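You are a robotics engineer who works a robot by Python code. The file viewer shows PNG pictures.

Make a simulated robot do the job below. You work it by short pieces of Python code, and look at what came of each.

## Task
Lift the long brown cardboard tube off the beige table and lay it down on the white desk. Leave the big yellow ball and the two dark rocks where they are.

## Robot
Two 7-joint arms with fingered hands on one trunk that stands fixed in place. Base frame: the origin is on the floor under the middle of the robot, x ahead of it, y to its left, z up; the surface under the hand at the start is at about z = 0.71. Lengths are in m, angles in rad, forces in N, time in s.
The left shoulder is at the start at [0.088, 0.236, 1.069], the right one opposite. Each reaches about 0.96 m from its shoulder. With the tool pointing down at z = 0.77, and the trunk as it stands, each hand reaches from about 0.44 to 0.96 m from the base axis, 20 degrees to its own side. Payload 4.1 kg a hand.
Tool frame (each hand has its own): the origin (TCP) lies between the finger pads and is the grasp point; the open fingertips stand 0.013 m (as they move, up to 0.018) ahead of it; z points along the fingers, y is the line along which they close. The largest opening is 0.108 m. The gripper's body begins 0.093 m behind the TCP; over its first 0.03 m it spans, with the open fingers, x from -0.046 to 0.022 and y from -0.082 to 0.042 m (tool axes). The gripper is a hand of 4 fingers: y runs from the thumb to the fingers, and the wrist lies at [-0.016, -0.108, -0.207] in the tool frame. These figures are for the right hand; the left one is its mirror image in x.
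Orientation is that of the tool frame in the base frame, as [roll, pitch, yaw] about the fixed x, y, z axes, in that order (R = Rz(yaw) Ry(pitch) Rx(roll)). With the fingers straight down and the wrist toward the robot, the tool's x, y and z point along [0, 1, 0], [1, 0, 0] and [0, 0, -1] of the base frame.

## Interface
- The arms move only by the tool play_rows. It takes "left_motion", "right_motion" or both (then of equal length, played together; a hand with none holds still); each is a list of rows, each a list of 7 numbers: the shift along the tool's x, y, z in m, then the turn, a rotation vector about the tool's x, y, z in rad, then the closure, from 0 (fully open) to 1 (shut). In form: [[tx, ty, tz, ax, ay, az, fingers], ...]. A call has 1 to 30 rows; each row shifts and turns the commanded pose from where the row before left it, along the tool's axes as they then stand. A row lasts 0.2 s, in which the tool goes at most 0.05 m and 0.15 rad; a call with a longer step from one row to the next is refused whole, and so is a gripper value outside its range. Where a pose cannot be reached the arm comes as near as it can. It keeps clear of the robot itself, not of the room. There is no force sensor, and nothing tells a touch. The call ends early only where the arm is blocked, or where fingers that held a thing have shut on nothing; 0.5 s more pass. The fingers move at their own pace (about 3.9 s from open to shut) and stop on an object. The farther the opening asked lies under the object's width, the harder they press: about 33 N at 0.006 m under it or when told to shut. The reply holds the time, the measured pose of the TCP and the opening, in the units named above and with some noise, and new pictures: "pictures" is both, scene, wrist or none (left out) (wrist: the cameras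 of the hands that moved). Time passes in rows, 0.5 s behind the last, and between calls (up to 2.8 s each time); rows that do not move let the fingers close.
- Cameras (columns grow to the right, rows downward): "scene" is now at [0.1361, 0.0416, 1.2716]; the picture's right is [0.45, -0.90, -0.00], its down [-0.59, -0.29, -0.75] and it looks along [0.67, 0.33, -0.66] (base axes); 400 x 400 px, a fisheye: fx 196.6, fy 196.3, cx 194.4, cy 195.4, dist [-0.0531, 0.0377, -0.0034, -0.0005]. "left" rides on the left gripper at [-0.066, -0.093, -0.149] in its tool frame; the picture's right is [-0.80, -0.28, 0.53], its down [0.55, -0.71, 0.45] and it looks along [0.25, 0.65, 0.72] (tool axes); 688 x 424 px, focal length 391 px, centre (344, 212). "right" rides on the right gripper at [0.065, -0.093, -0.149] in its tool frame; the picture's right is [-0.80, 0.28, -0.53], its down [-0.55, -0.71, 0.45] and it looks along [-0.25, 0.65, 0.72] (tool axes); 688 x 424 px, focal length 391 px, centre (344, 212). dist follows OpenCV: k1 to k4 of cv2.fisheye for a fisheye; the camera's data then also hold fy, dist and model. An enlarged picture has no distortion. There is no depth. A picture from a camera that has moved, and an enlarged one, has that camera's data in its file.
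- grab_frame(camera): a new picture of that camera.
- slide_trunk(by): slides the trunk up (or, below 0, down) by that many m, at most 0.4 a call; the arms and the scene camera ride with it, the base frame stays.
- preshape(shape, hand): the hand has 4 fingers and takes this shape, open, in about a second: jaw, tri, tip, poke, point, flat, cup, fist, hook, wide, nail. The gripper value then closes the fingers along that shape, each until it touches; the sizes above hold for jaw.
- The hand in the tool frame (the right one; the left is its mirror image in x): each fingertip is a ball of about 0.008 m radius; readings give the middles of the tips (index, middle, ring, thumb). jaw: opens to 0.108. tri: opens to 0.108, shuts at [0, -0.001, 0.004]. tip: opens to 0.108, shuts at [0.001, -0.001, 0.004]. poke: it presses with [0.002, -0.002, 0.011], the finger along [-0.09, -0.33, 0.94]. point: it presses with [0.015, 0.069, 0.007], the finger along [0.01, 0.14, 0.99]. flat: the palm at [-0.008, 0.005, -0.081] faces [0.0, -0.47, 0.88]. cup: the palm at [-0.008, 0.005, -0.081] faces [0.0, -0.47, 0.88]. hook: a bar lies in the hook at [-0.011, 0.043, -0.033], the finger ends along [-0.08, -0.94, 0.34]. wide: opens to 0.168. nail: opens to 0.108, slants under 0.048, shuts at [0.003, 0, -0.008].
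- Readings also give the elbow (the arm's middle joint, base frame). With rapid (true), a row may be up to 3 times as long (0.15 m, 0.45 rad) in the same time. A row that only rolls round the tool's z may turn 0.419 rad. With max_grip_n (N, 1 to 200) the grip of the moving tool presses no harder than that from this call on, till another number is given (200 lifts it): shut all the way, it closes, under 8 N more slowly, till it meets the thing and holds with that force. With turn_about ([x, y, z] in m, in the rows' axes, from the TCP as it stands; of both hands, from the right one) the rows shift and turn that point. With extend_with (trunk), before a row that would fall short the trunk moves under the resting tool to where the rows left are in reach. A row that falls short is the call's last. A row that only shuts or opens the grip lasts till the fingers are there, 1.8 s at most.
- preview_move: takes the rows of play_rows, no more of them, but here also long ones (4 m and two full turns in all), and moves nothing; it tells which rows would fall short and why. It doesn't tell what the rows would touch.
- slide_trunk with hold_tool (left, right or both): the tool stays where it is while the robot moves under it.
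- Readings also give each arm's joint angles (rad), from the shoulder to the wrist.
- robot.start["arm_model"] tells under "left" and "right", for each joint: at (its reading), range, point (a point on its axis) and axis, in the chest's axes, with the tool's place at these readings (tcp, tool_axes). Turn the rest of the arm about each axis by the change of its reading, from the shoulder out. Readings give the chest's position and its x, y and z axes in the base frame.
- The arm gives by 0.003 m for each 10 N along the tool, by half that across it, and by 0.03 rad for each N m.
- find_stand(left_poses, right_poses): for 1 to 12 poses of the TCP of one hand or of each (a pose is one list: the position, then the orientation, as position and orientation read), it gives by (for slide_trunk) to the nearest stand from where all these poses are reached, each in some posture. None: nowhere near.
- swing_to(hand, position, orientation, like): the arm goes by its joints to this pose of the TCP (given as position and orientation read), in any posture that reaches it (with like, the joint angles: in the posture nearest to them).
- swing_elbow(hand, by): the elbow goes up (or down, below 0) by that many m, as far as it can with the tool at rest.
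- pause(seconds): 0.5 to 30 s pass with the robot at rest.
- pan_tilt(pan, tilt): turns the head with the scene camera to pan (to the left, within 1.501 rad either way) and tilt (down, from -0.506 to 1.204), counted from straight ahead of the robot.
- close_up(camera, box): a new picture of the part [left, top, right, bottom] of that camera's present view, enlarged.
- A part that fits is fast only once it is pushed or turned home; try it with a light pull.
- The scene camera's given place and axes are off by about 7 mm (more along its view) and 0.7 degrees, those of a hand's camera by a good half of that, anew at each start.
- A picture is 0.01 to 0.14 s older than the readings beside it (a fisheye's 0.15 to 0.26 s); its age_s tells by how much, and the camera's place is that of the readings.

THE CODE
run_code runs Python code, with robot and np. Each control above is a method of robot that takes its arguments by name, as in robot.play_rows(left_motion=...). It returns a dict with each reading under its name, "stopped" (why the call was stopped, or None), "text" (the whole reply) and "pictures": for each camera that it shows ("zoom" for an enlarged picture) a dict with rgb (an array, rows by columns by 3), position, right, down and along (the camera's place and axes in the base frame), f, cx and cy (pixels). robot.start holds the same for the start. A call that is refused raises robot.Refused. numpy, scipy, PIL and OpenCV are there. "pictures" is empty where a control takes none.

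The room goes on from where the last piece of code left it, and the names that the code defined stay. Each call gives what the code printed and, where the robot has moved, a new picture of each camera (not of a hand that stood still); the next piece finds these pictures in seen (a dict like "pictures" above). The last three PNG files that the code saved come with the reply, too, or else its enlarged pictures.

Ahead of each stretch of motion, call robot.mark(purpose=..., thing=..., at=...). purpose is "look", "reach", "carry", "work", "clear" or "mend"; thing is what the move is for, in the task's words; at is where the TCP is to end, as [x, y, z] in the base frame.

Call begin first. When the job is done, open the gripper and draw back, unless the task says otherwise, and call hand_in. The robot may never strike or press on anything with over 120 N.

Request:
begin()

```text
The code runs in /workdir/runs/start0.
t: 0.0
left_position: [0.5742, 0.3544, 1.0828]
left_orientation: [-3.139, 0.002, 1.571]
left_finger_gap: 0.1078
left_shape: jaw
left_fingertips: [[-0.0095, 0.0607, 0.0047], [0.0101, 0.0618, 0.0035], [0.028, 0.0612, -0.0006], [0.0074, -0.0608, 0.0026]]
left_joint angles: [0.988, 1.309, -0.258, 2.159, 1.354, -1.787, 0.916]
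left_elbow: [0.2829, 0.5653, 1.0767]
right_position: [0.6427, -0.0547, 1.0175]
right_orientation: [-3.139, 0.003, 1.57]
right_finger_gap: 0.1079
right_shape: jaw
right_fingertips: [[0.0081, 0.0612, 0.004], [-0.0103, 0.062, 0.0043], [-0.0277, 0.0622, -0.0002], [-0.0064, -0.0608, 0.0023]]
right_joint angles: [1.414, 0.719, -0.894, 2.004, 1.03, -1.822, 1.381]
right_elbow: [0.4502, -0.3708, 1.0811]
trunk travel left (down, up): [-0.566, 0.374]
chest position: [0.0047, 0.0007, 1.0589]
chest axes: [[1.0, -0.0002, -0.0042], [0.0002, 1.0, -0.0012], [0.0042, 0.0012, 1.0]]
head pan, tilt: [0.463, 0.721]
at 0 s; pictures: scene, right, left
```

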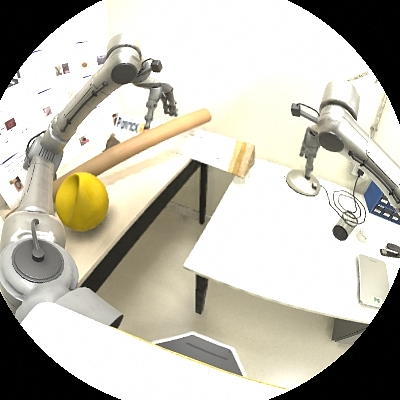

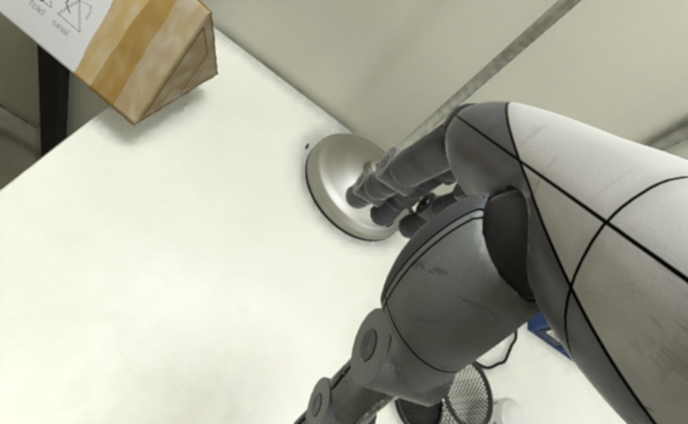

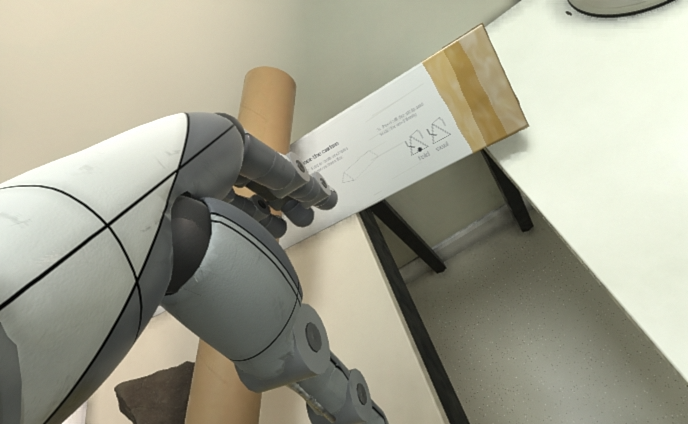

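```python
from PIL import Image
import json
s=robot.start
print(s.keys())
print(s['arm_model'])
for k,p in s['pictures'].items():
    print(k,{a:b for a,b in p.items() if a!='rgb'})
z=robot.close_up(camera='scene',box=[0,60,270,330])
print({a:b for a,b in z['pictures']['zoom'].items() if a!='rgb'})
z=robot.close_up(camera='scene',box=[170,100,400,330])
Image.fromarray(s['pictures']['scene']['rgb']).resize((1200,1200),Image.LANCZOS).save('s0.png')
```

```text
dict_keys(['stopped', 'text', 't', 'left_position', 'left_orientation', 'left_finger_gap', 'left_shape', 'left_fingertips', 'left_joint angles', 'left_elbow', 'right_position', 'right_orientation', 'right_finger_gap', 'right_shape', 'right_fingertips', 'right_joint angles', 'right_elbow', 'trunk travel left (down, up)', 'chest position', 'chest axes', 'head pan, tilt', 'pictures', 'arm_model'])
{'left': {'at': [0.98821, 1.3083, -0.25831, 2.15967, 1.35472, -1.78704, 0.91595], 'range': [[-1.15192, 2.96706], [-0.40143, 2.56563], [-2.56563, 2.56563], [0.03491, 2.51327], [-2.86234, 2.86234], [-2.00713, 2.00713], [-3.00197, 3.00197]], 'point': [[0.0656, 0.1644, 0.0008], [0.0837, 0.2351, 0.0103], [0.1349, 0.3379, 0.0071], [0.2766, 0.5672, 0.0193], [0.337, 0.5029, 0.0856], [0.455, 0.3686, 0.2362], [0.4884, 0.3687, 0.1924]], 'axis': [[0.0012, -0.955, -0.2966], [0.5468, -0.2477, 0.7998], [-0.4455, -0.8949, 0.0274], [0.5457, -0.2956, -0.7841], [-0.3428, 0.775, -0.5308], [-0.6299, -0.6089, -0.4822], [-0.6071, -0.0012, 0.7946]], 'slides': [False, False, False, False, False, False, False], 'tcp': [0.5646, 0.3527, 0.0299], 'tool_axes': [[-0.0006, 1.0, 0.001], [1.0, 0.0006, 0.0066], [0.0066, 0.001, -1.0]]}, 'right': {'at': [1.41424, 0.71977, -0.89396, 2.00399, 1.02957, -1.82247, 1.38038], 'range': [[-1.15192, 2.96706], [-0.40143, 2.56563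], [-2.56563, 2.56563], [0.03491, 2.51327], [-2.86234, 2.86234], [-2.00713, 2.00713], [-3.00197, 3.00197]], 'point': [[0.0656, -0.1669, 0.0004], [0.087, -0.2351, 0.0179], [0.1906, -0.2847, 0.0165], [0.4453, -0.3736, 0.0238], [0.4759, -0.2743, 0.0607], [0.5253, -0.0732, 0.1692], [0.5587, -0.0731, 0.1255]], 'axis': [[-0.0012, -0.9557, 0.2944], [-0.152, -0.2908, -0.9446], [0.9021, -0.4315, -0.0123], [-0.1346, -0.3082, 0.9418], [-0.0064, 0.9507, 0.3102], [0.7799, -0.1894, 0.5965], [0.6077, 0.0012, -0.7942]], 'slides': [False, False, False, False, False, False, False], 'tcp': [0.635, -0.0567, -0.0369], 'tool_axes': [[-0.0006, 1.0, 0.0011], [1.0, 0.0006, 0.0074], [0.0074, 0.0011, -1.0]]}}
scene {'position': array([0.1361, 0.0416, 1.2716]), 'right': array([ 4.453e-01, -8.954e-01, -8.000e-04]), 'down': array([-0.5941, -0.2948, -0.7484]), 'along': array([ 0.6699,  0.3337, -0.6632]), 'f': 196.6, 'cx': 194.4, 'cy': 195.4, 'fy': 196.3, 'dist': array([-0.0531,  0.0377, -0.0034, -0.0005]), 'model': 'fisheye', 'age_s': 0.166}
right {'position': array([0.5505, 0.011 , 1.166 ]), 'right': array([ 0.2843, -0.7963,  0.5339]), 'down': array([-0.7063, -0.5506, -0.4449]), 'along': array([ 0.6483, -0.2506, -0.7189]), 'f': 391.2, 'cx': 344.0, 'cy': 212.0, 'age_s': 0.085}
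left {'position': array([0.4818, 0.2903, 1.2333]), 'right': array([-0.2844, -0.7989, -0.5299]), 'down': array([-0.7069,  0.5482, -0.4471]), 'along': array([ 0.6477,  0.2474, -0.7206]), 'f': 391.2, 'cx': 344.0, 'cy': 212.0, 'age_s': 0.077}
{'position': array([0.1361, 0.0416, 1.2716]), 'right': array([ 4.453e-01, -8.954e-01, -8.000e-04]), 'down': array([-0.5941, -0.2948, -0.7484]), 'along': array([ 0.6699,  0.3337, -0.6632]), 'f': 93.2, 'cx': 199.8, 'cy': 199.8, 'age_s': 0.166}
at 0 s; pictures: s0.png
```

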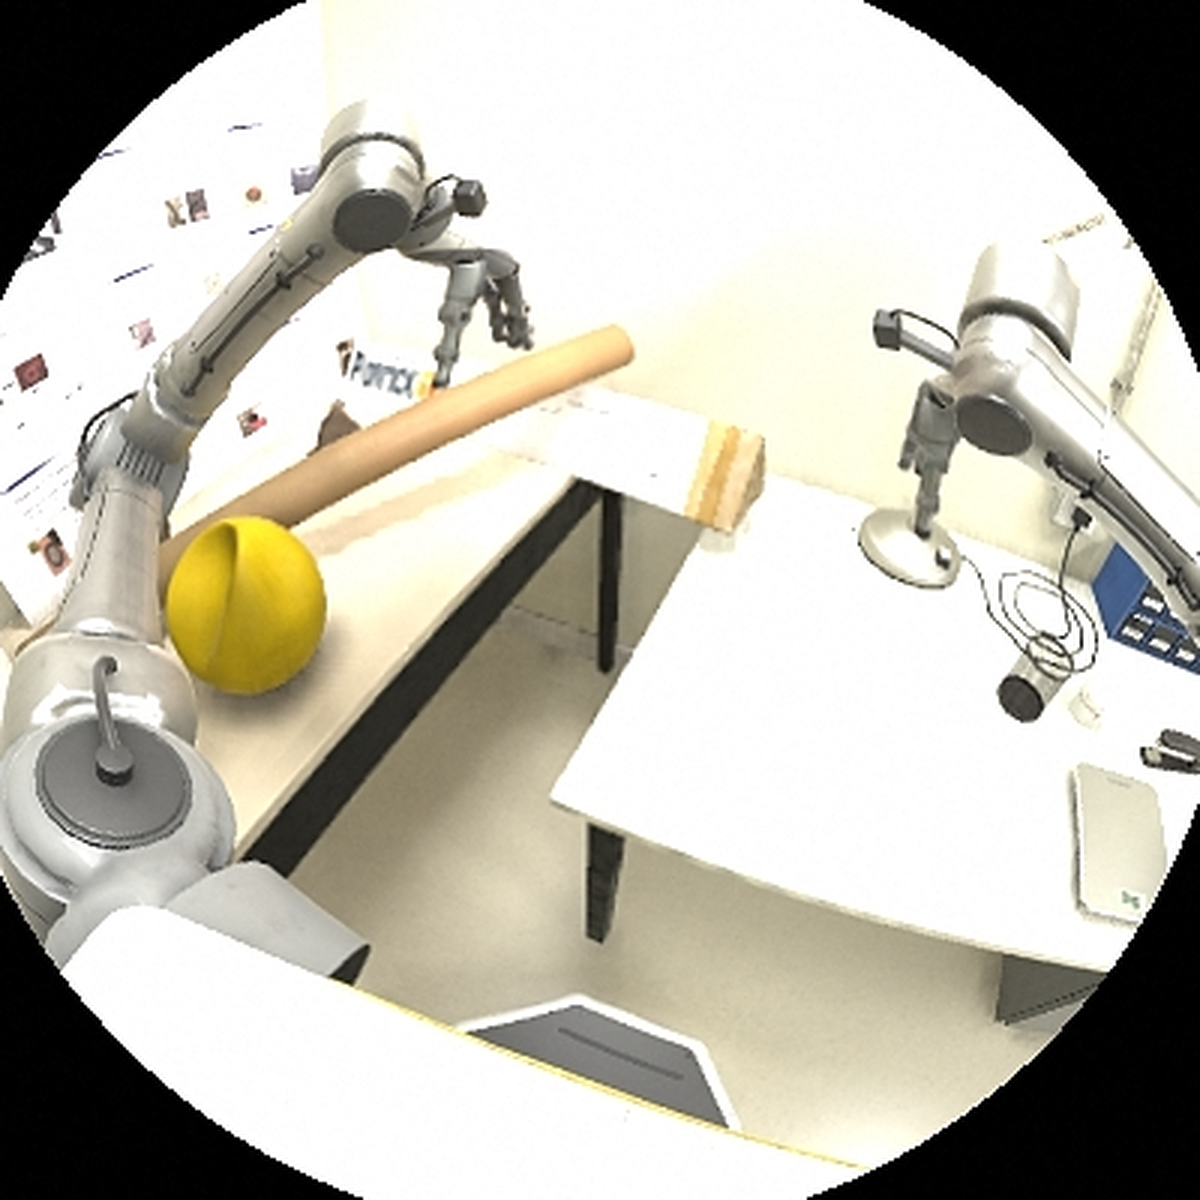

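```python
def cu(cam,box,name,scale=2):
    z=robot.close_up(camera=cam,box=box)['pictures']['zoom']
    im=Image.fromarray(z['rgb']); im=im.resize((im.width*scale,im.height*scale),Image.LANCZOS); im.save(name)
    print(name,z['rgb'].shape,{a:b for a,b in z.items() if a!='rgb'})
    return z
za=cu('scene',[90,80,230,220],'a.png')
zb=cu('scene',[0,120,140,260],'b.png')
zc=cu('scene',[260,130,400,330],'c.png')
```

```text
a.png (400, 400, 3) {'position': array([0.1361, 0.0416, 1.2716]), 'right': array([ 4.453e-01, -8.954e-01, -8.000e-04]), 'down': array([-0.5941, -0.2948, -0.7484]), 'along': array([ 0.6699,  0.3337, -0.6632]), 'f': 435.7, 'cx': 306.4, 'cy': 338.2, 'age_s': 0.166}
b.png (400, 400, 3) {'position': array([0.1361, 0.0416, 1.2716]), 'right': array([ 4.453e-01, -8.954e-01, -8.000e-04]), 'down': array([-0.5941, -0.2948, -0.7484]), 'along': array([ 0.6699,  0.3337, -0.6632]), 'f': 274.9, 'cx': 478.3, 'cy': 215.2, 'age_s': 0.166}
c.png (400, 400, 3) {'position': array([0.1361, 0.0416, 1.2716]), 'right': array([ 4.453e-01, -8.954e-01, -8.000e-04]), 'down': array([-0.5941, -0.2948, -0.7484]), 'along': array([ 0.6699,  0.3337, -0.6632]), 'f': 144.8, 'cx': 89.4, 'cy': 89.4, 'age_s': 0.166}
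at 0 s; pictures: a.png, b.png, c.png
```

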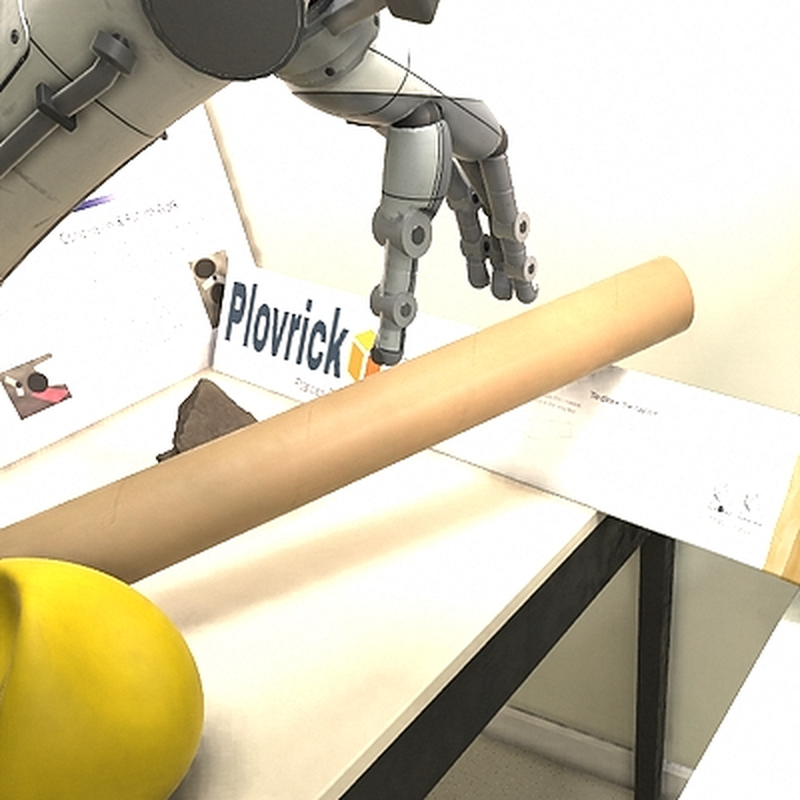

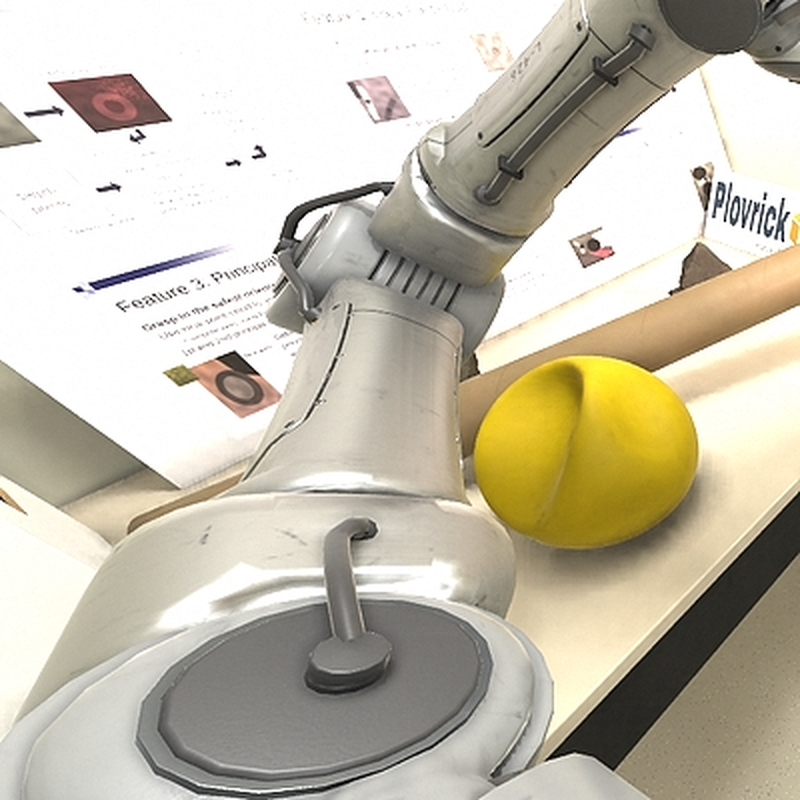

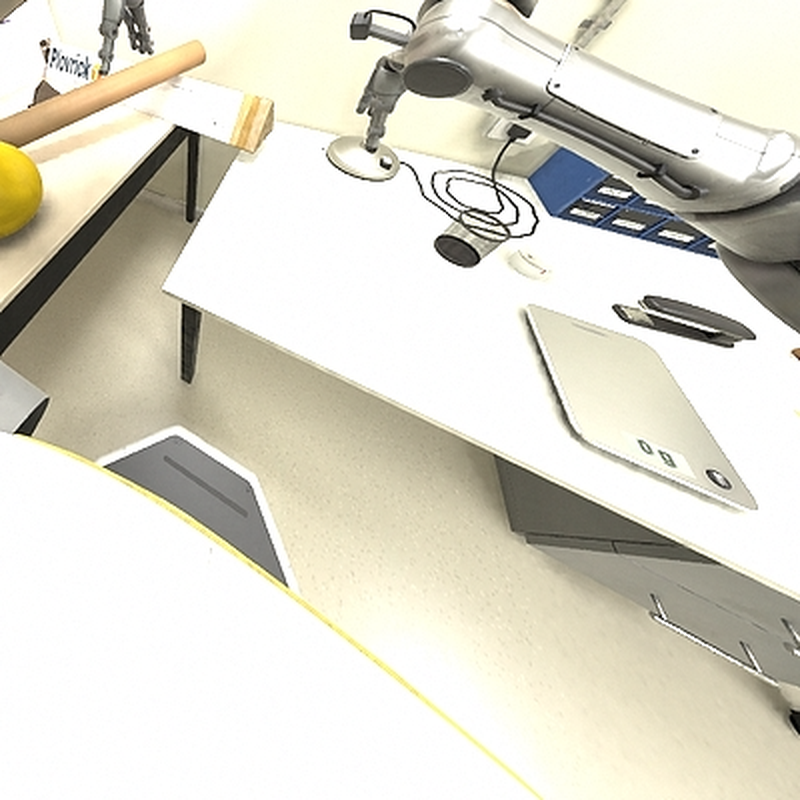

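```python
import cv2
from scipy.spatial.transform import Rotation as Rot
def proj(p,X):
    X=np.asarray(X,float); d=X-p['position']
    x=d@p['right'];y=d@p['down'];z=d@p['along']
    if p.get('model')=='fisheye':
        r=np.hypot(x,y); th=np.arctan2(r,z); k=p['dist']
        td=th*(1+k[0]*th**2+k[1]*th**4+k[2]*th**6+k[3]*th**8)
        s=td/np.maximum(r,1e-9)
        u=p['cx']+p['f']*x*s; v=p['cy']+p['fy']*y*s
        bad=th>1.5
    else:
        zz=np.where(z>1e-6,z,1e-6)
        u=p['cx']+p['f']*x/zz; v=p['cy']+p['f']*y/zz; bad=z<=0
    return np.stack([np.where(bad,-1e4,u),np.where(bad,-1e4,v)],-1)
def ray(p,u,v):
    if p.get('model')=='fisheye':
        a=(u-p['cx'])/p['f'];b=(v-p['cy'])/p['fy'];td=np.hypot(a,b);k=p['dist'];th=td
        for _ in range(30): th=td/(1+k[0]*th**2+k[1]*th**4+k[2]*th**6+k[3]*th**8)
        d=np.sin(th)*(a*p['right']+b*p['down'])/max(td,1e-9)+np.cos(th)*p['along']
    else:
        d=(u-p['cx'])/p['f']*p['right']+(v-p['cy'])/p['f']*p['down']+p['along']
    return d/np.linalg.norm(d)
def onz(p,u,v,z):
    d=ray(p,u,v);return p['position']+d*(z-p['position'][2])/d[2]
def tri(*obs):
    A=np.zeros((3,3));b=np.zeros(3)
    for p,u,v in obs:
        d=ray(p,u,v);M=np.eye(3)-np.outer(d,d);A+=M;b+=M@p['position']
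    X=np.linalg.solve(A,b)
    return X,[float(np.linalg.norm(np.cross(ray(p,u,v),X-p['position']))) for p,u,v in obs]
def top(p,z,xr,yr,res=0.002,name=None):
    xs=np.arange(xr[1],xr[0],-res);ys=np.arange(yr[1],yr[0],-res)
    X,Y=np.meshgrid(xs,ys,indexing='ij')
    uv=proj(p,np.stack([X,Y,np.full_like(X,z)],-1)).astype(np.float32)
    im=cv2.remap(p['rgb'],uv[...,0],uv[...,1],cv2.INTER_CUBIC)
    for x in np.arange(np.ceil(xr[0]*10)/10,xr[1],0.1):
        r=int((xr[1]-x)/res);cv2.line(im,(0,r),(im.shape[1],r),(0,160,255),1);cv2.putText(im,'%.1f'%x,(2,r-2),0,0.45,(255,0,0),1)
    for y in np.arange(np.ceil(yr[0]*10)/10,yr[1],0.1):
        c=int((yr[1]-y)/res);cv2.line(im,(c,0),(c,im.shape[0]),(0,160,255),1);cv2.putText(im,'%.1f'%y,(c+2,12),0,0.45,(255,0,0),1)
    if name: Image.fromarray(im).save(name)
    return im
P0=s['pictures']
top(P0['scene'],0.71,(-0.3,1.4),(-1.0,1.3),0.002,'t.png')
for k in ['left','right']:
    Image.fromarray(P0[k]['rgb']).resize((1376,848),Image.LANCZOS).save(k+'.png')
```

```text
at 0 s; pictures: t.png, left.png, right.png
```

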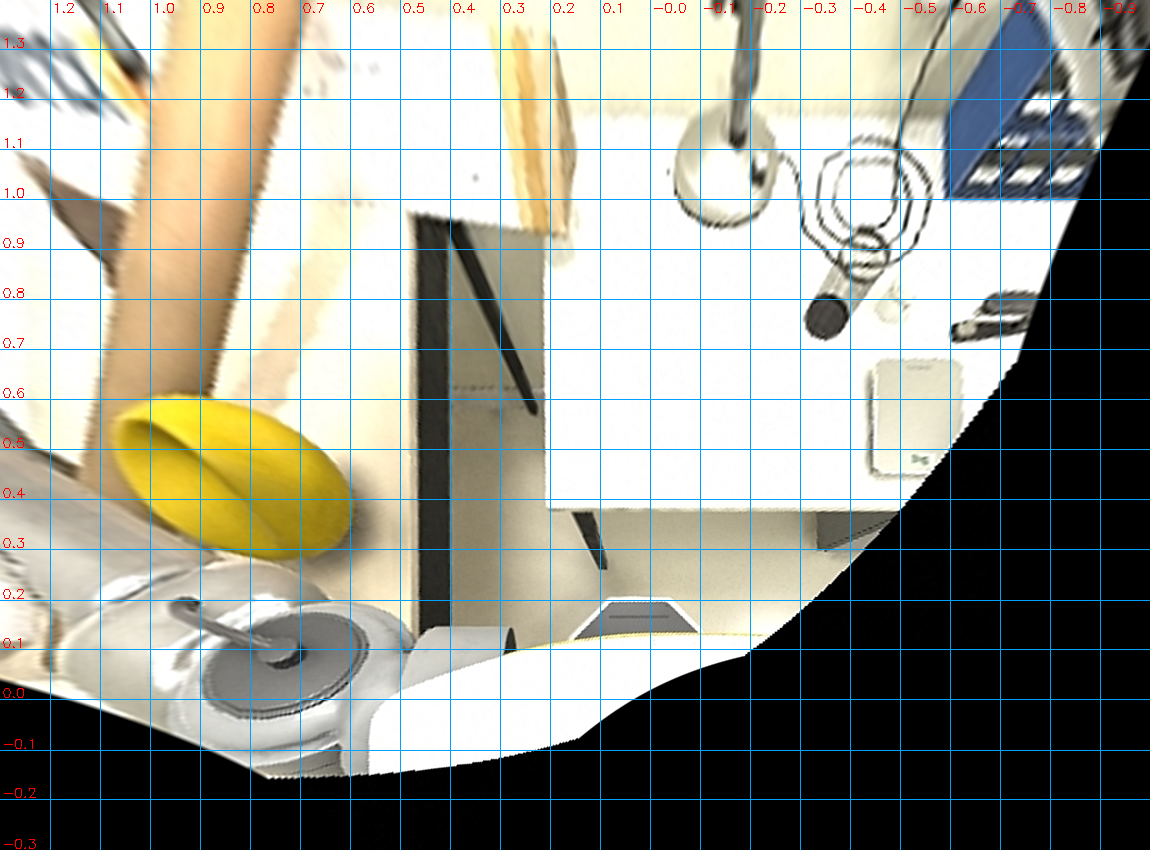

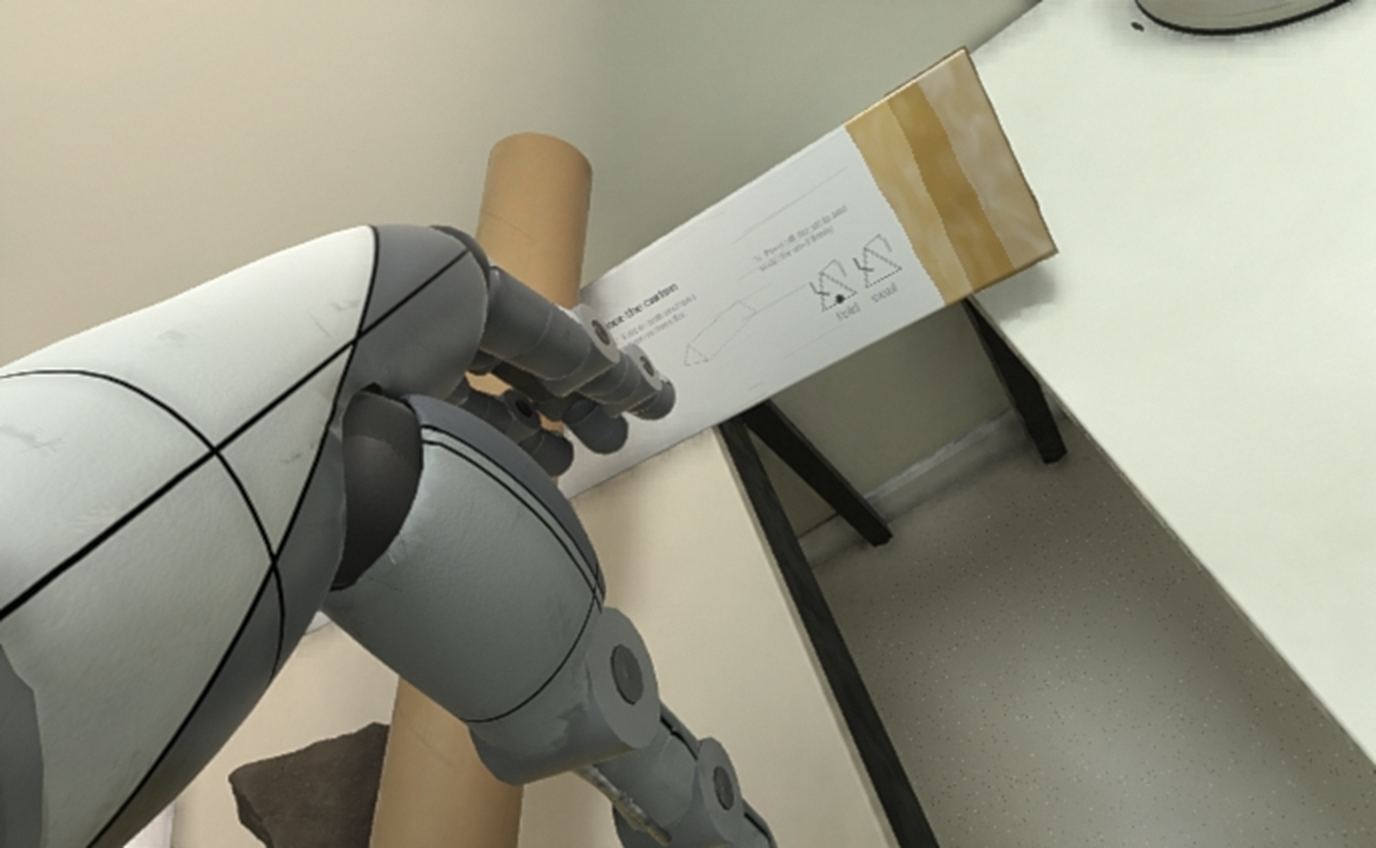

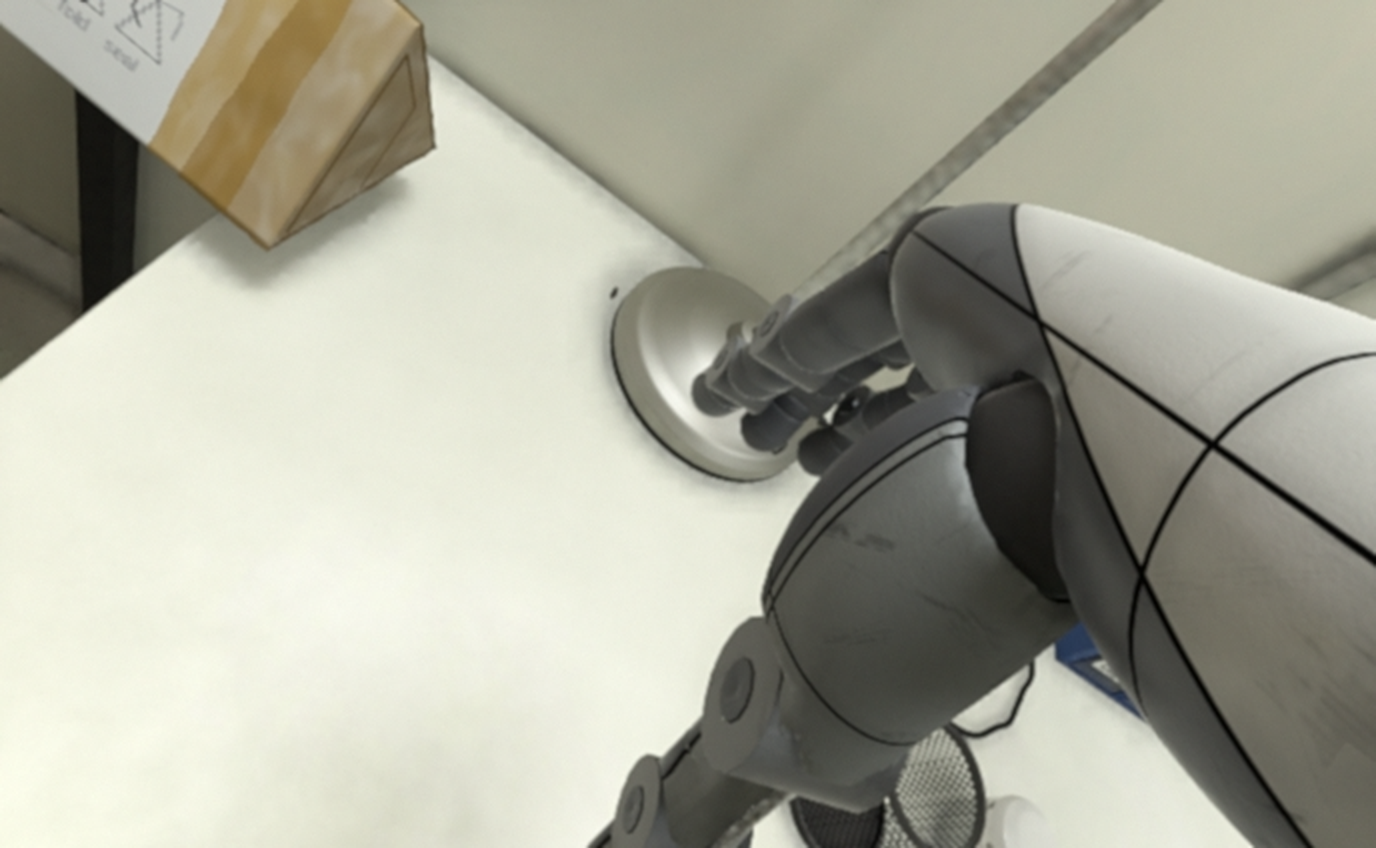

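```python
L0=P0['left'];R0=P0['right'];S0=P0['scene']
zd=cu('scene',[190,110,280,200],'a.png')
ze=cu('scene',[270,60,400,210],'b.png')
zf=cu('scene',[30,150,110,230],'c.png')
```

```text
a.png (400, 400, 3) {'position': array([0.1361, 0.0416, 1.2716]), 'right': array([ 4.453e-01, -8.954e-01, -8.000e-04]), 'down': array([-0.5941, -0.2948, -0.7484]), 'along': array([ 0.6699,  0.3337, -0.6632]), 'f': 747.0, 'cx': 18.3, 'cy': 380.8, 'age_s': 0.166}
b.png (400, 400, 3) {'position': array([0.1361, 0.0416, 1.2716]), 'right': array([ 4.453e-01, -8.954e-01, -8.000e-04]), 'down': array([-0.5941, -0.2948, -0.7484]), 'along': array([ 0.6699,  0.3337, -0.6632]), 'f': 175.9, 'cx': 22.4, 'cy': 377.2, 'age_s': 0.166}
c.png (400, 400, 3) {'position': array([0.1361, 0.0416, 1.2716]), 'right': array([ 4.453e-01, -8.954e-01, -8.000e-04]), 'down': array([-0.5941, -0.2948, -0.7484]), 'along': array([ 0.6699,  0.3337, -0.6632]), 'f': 558.4, 'cx': 658.0, 'cy': 222.4, 'age_s': 0.166}
at 0 s; pictures: a.png, b.png, c.png
```

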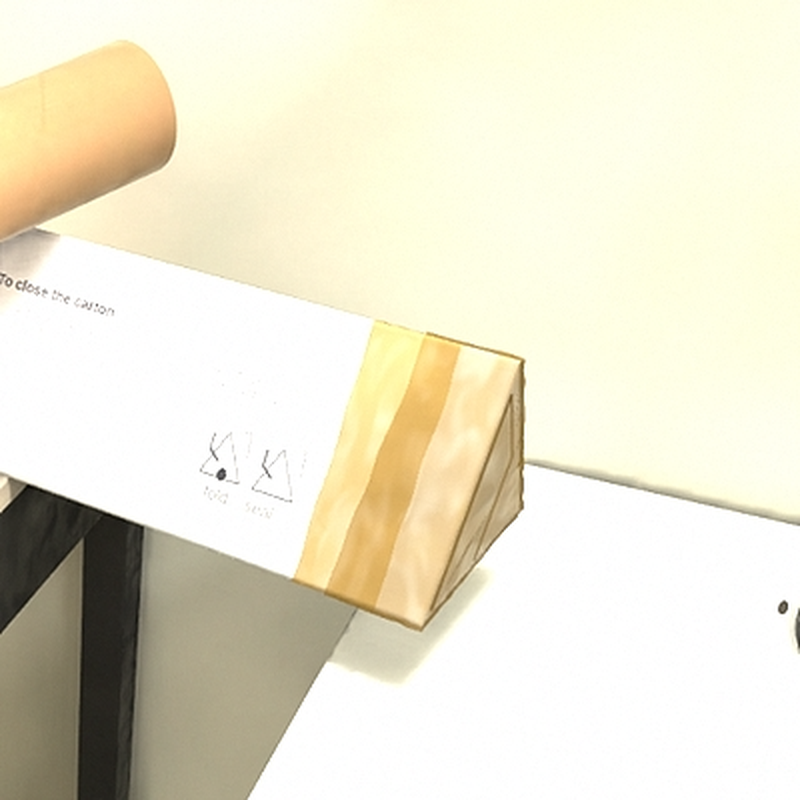

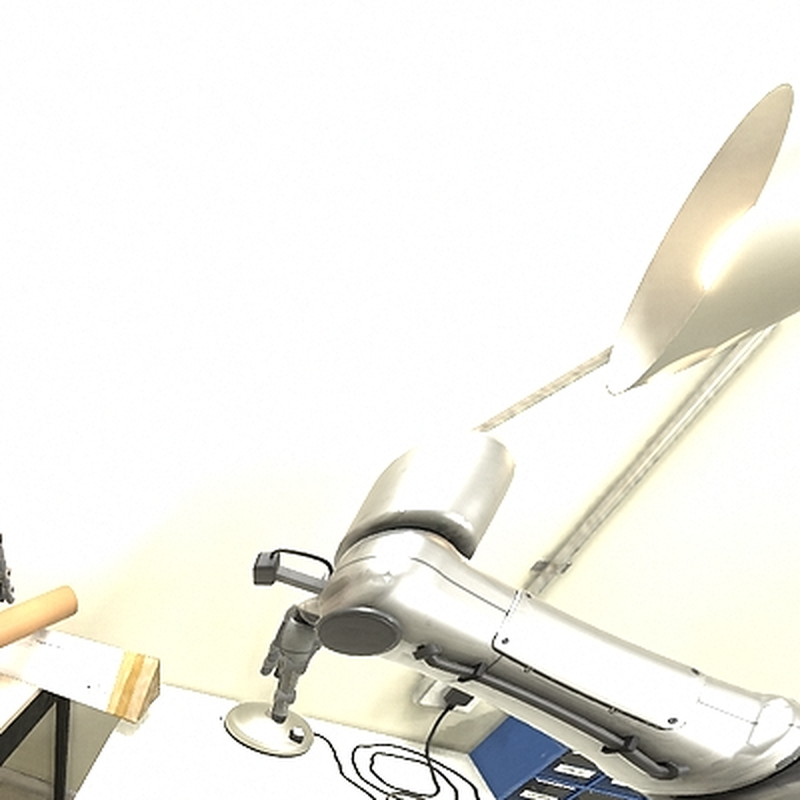

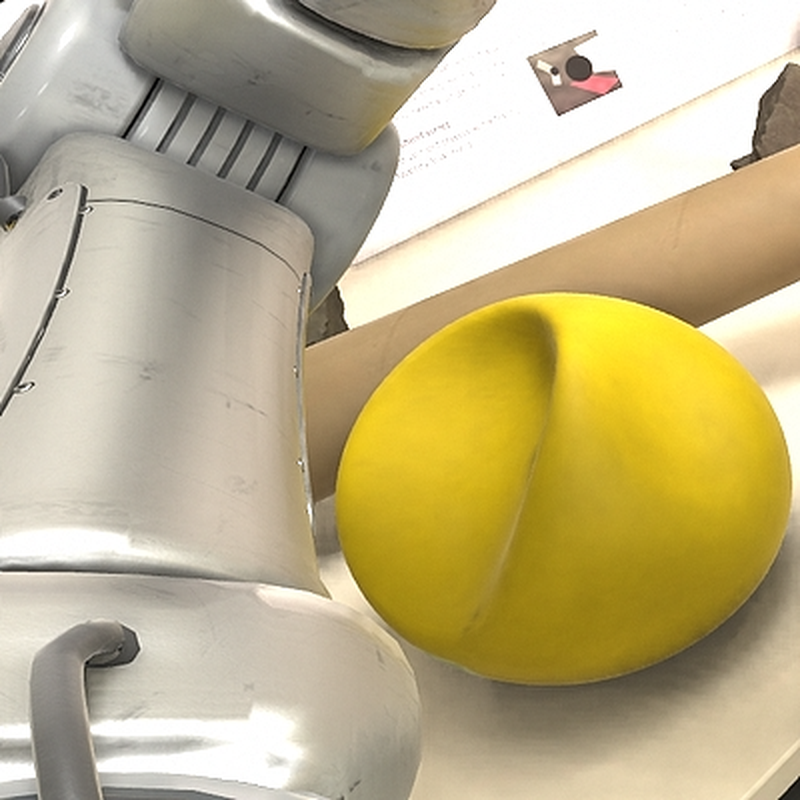

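```python
la=cu('left',[180,40,380,164],'a.png')
lb=cu('left',[100,300,300,424],'b.png')
```

```text
a.png (424, 688, 3) {'position': array([0.4818, 0.2903, 1.2333]), 'right': array([-0.2844, -0.7989, -0.5299]), 'down': array([-0.7069,  0.5482, -0.4471]), 'along': array([ 0.6477,  0.2474, -0.7206]), 'f': 1337.8, 'cx': 562.8, 'cy': 588.1, 'age_s': 0.077}
b.png (424, 688, 3) {'position': array([0.4818, 0.2903, 1.2333]), 'right': array([-0.2844, -0.7989, -0.5299]), 'down': array([-0.7069,  0.5482, -0.4471]), 'along': array([ 0.6477,  0.2474, -0.7206]), 'f': 1337.8, 'cx': 836.4, 'cy': -300.9, 'age_s': 0.077}
at 0 s; pictures: a.png, b.png
```

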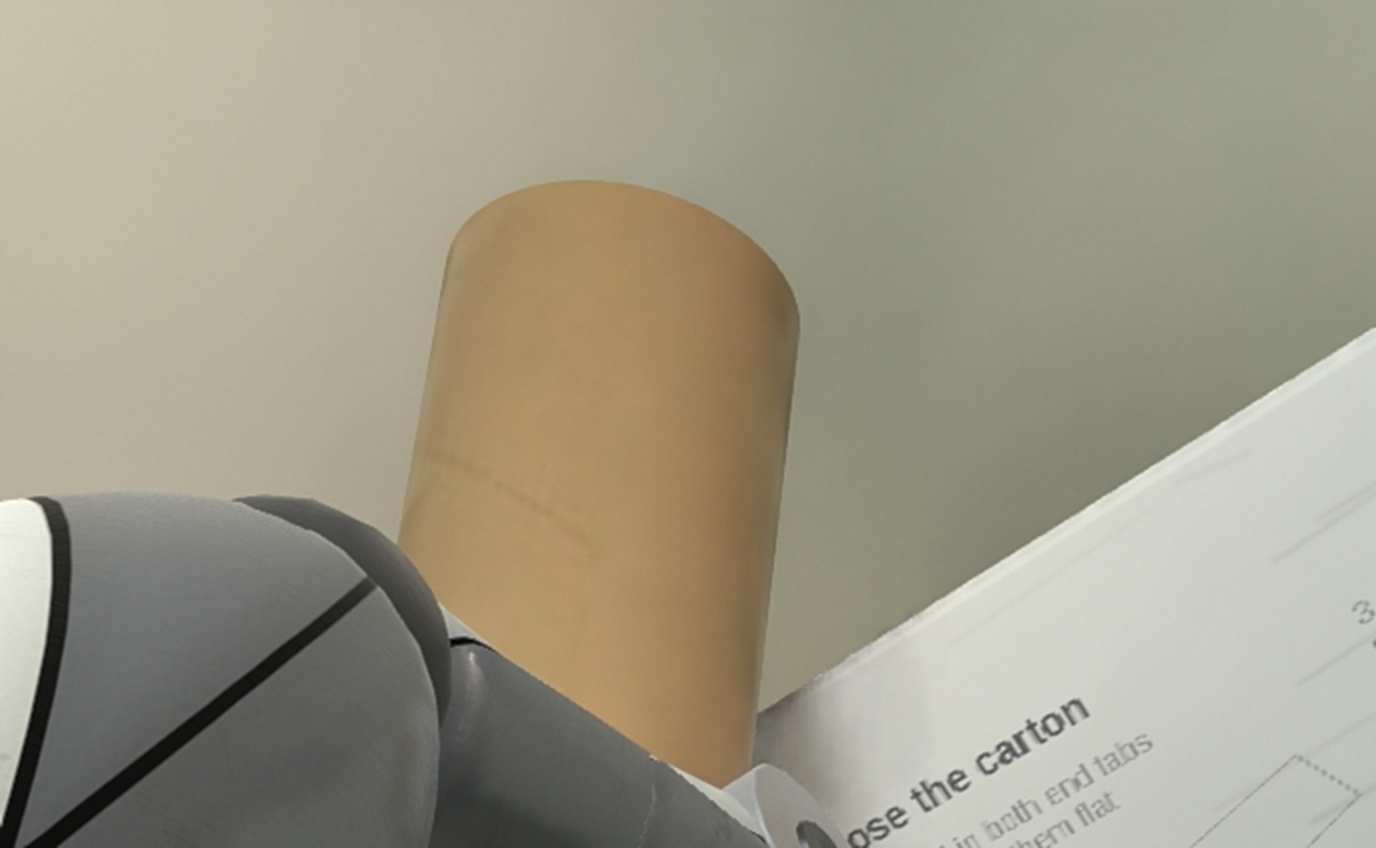

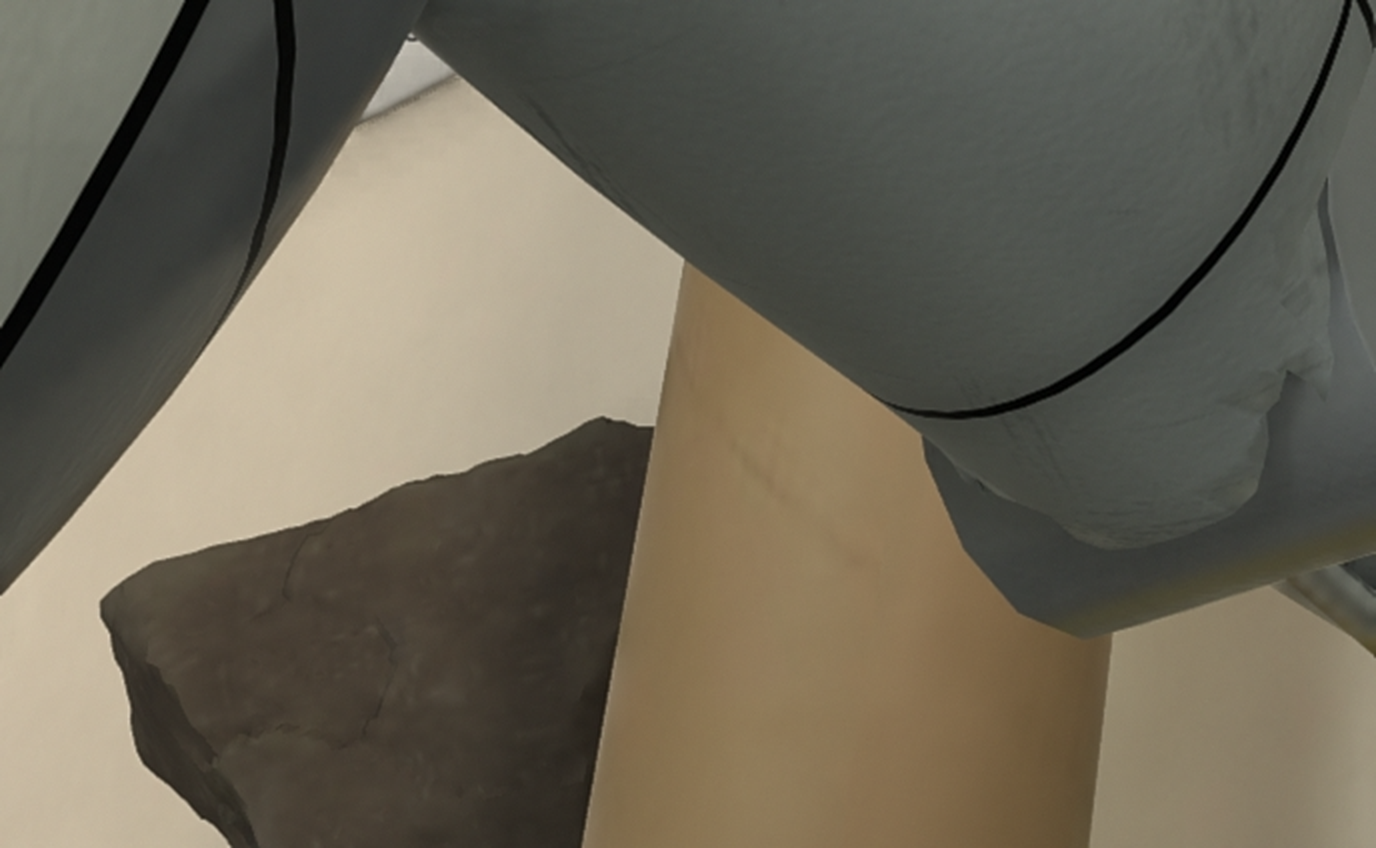

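```python
from scipy.optimize import least_squares
sil=[(la,445,275),(la,400,538),(la,799,330),(la,753,755),(lb,684,262),(lb,583,846),(lb,1111,640),(lb,1089,846),
     (za,2,528),(za,160,462),(za,320,396),(za,480,330),(za,650,259),(za,140,581),(za,430,448),(za,680,334),
     (zf,310,346),(zf,795,147),(zf,700,326),(zf,798,282),(zf,316,501),(zd,2,88),(zd,115,42),(zd,2,240),(zd,150,171)]
rays=[(p['position'],ray(p,u/2,v/2)) for p,u,v in sil]
def res(q):
    a=np.array([0.6,q[0],q[1]]);d=np.array([1,q[2],q[3]]);d/=np.linalg.norm(d)
    out=[]
    for o,r in rays:
        n=np.cross(r,d);n/=np.linalg.norm(n);out.append(abs((o-a)@n)-q[4])
    return out
f=least_squares(res,[0.7,0.86,-0.3,0.1,0.04]);print(f.x,np.round(f.fun,4))
q=f.x;A0=np.array([0.6,q[0],q[1]]);D0=np.array([1,q[2],q[3]]);D0/=np.linalg.norm(D0);rad=q[4]
def hit(p,u,v,A=None,D=None,r=None):
    A=A0 if A is None else A;D=D0 if D is None else D;r=rad if r is None else r
    o=p['position'];d=ray(p,u,v);w=o-A;w=w-(w@D)*D;e=d-(d@D)*D
    a=e@e;b=2*w@e;c=w@w-r*r;disc=max(b*b-4*a*c,0);t=(-b-np.sqrt(disc))/2/a
    X=o+t*d;return X,(X-A)@D
print('far end',hit(la,650/2,188/2),hit(zd,165/2,78/2),hit(za,688/2,282/2))
print(A0,D0,rad)
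# carton corners
print('carton front corner',tri((zd,421/2,629/2),(L0,1056/2,252/2),(R0,269/2,249/2)))
print('carton top corner',tri((zd,524/2,359/2),(L0,965/2,46/2),(R0,421/2,22/2)))
print('carton rear corner',tri((zd,523/2,509/2),(R0,436/2,146/2)))
print('dot',tri((zd,783/2,607/2),(L0,1137/2,26/2),(R0,614/2,293/2)))
print('table edge at carton',tri((za,600/2,512/2),(L0,714/2,426/2)))
# ball
pts=[(337,510),(550,293),(791,480),(555,684),(400,362),(725,345),(725,612),(400,632)]
ds=np.array([ray(zf,u/2,v/2) for u,v in pts]);c=np.linalg.lstsq(ds,np.ones(len(ds)),rcond=None)[0];ang=np.arccos(1/np.linalg.norm(c));c/=np.linalg.norm(c)
for zt in (0.73,0.74,0.75):
    t=(1.2716-zt)/(np.sin(ang)-c[2]);print(zt,zf['position']+c*t,t*np.sin(ang))
```

```text
[ 0.63875075  0.89332569 -0.5418167   0.16751008  0.03873818] [-0.0021 -0.002  -0.0012 -0.0008 -0.0005 -0.0003 -0.0011 -0.0009  0.0006
  0.0009  0.0007  0.0005  0.0009  0.0014  0.0009  0.001   0.0011  0.0001
  0.0008  0.0012  0.0007  0.0003 -0.0001 -0.0005 -0.0014]
far end (array([0.99514141, 0.39032998, 0.98647091]), np.float64(0.47436800132260803)) (array([1.00163963, 0.38749081, 0.98824606]), np.float64(0.48161725500384206)) (array([0.99938578, 0.38600296, 0.98489897]), np.float64(0.4798702565053404))
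[0.6        0.63875075 0.89332569] [ 0.86985304 -0.4713009   0.14570915] 0.038738181507392805
carton front corner (array([0.84995324, 0.15108557, 0.75657658]), [0.005066458185382636, 0.0031751947614489266, 0.005101577003349511])
carton top corner (array([0.92654259, 0.1388433 , 0.89139414]), [0.0054827628927258286, 0.004039870745044508, 0.0034086194283497887])
carton rear corner (array([0.99172978, 0.12431271, 0.76778556]), [0.0037641192292238853, 0.0037641192292238576])
dot (array([ 1.04395701, -0.0391427 ,  0.70650575]), [0.006279370278767192, 0.005035935417560721, 0.005864995350439218])
table edge at carton (array([0.88188304, 0.42937704, 0.7691414 ]), [0.0006548841840080339, 0.0006548841840078341])
0.73 [0.36032565 0.61506662 0.83656435] 0.10656434653943271
0.74 [0.35618559 0.60447824 0.84459676] 0.10459676259298822
0.75 [0.35204553 0.59388986 0.85262918] 0.10262917864654376
at 0 s; pictures: none, as the robot has not moved
```

```python
zg=cu('scene',[310,40,400,360],'a.png',3)
zh=cu('scene',[275,135,345,205],'b.png')
zi=cu('scene',[130,80,190,140],'c.png')
```

```text
a.png (400, 400, 3) {'position': array([0.1361, 0.0416, 1.2716]), 'right': array([ 4.453e-01, -8.954e-01, -8.000e-04]), 'down': array([-0.5941, -0.2948, -0.7484]), 'along': array([ 0.6699,  0.3337, -0.6632]), 'f': 93.2, 'cx': 199.8, 'cy': 199.8, 'age_s': 0.166}
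b.png (400, 400, 3) {'position': array([0.1361, 0.0416, 1.2716]), 'right': array([ 4.453e-01, -8.954e-01, -8.000e-04]), 'down': array([-0.5941, -0.2948, -0.7484]), 'along': array([ 0.6699,  0.3337, -0.6632]), 'f': 665.4, 'cx': -292.2, 'cy': 317.6, 'age_s': 0.166}
c.png (400, 400, 3) {'position': array([0.1361, 0.0416, 1.2716]), 'right': array([ 4.453e-01, -8.954e-01, -8.000e-04]), 'down': array([-0.5941, -0.2948, -0.7484]), 'along': array([ 0.6699,  0.3337, -0.6632]), 'f': 948.9, 'cx': 399.2, 'cy': 676.4, 'age_s': 0.166}
at 0 s; pictures: a.png, b.png, c.png
```

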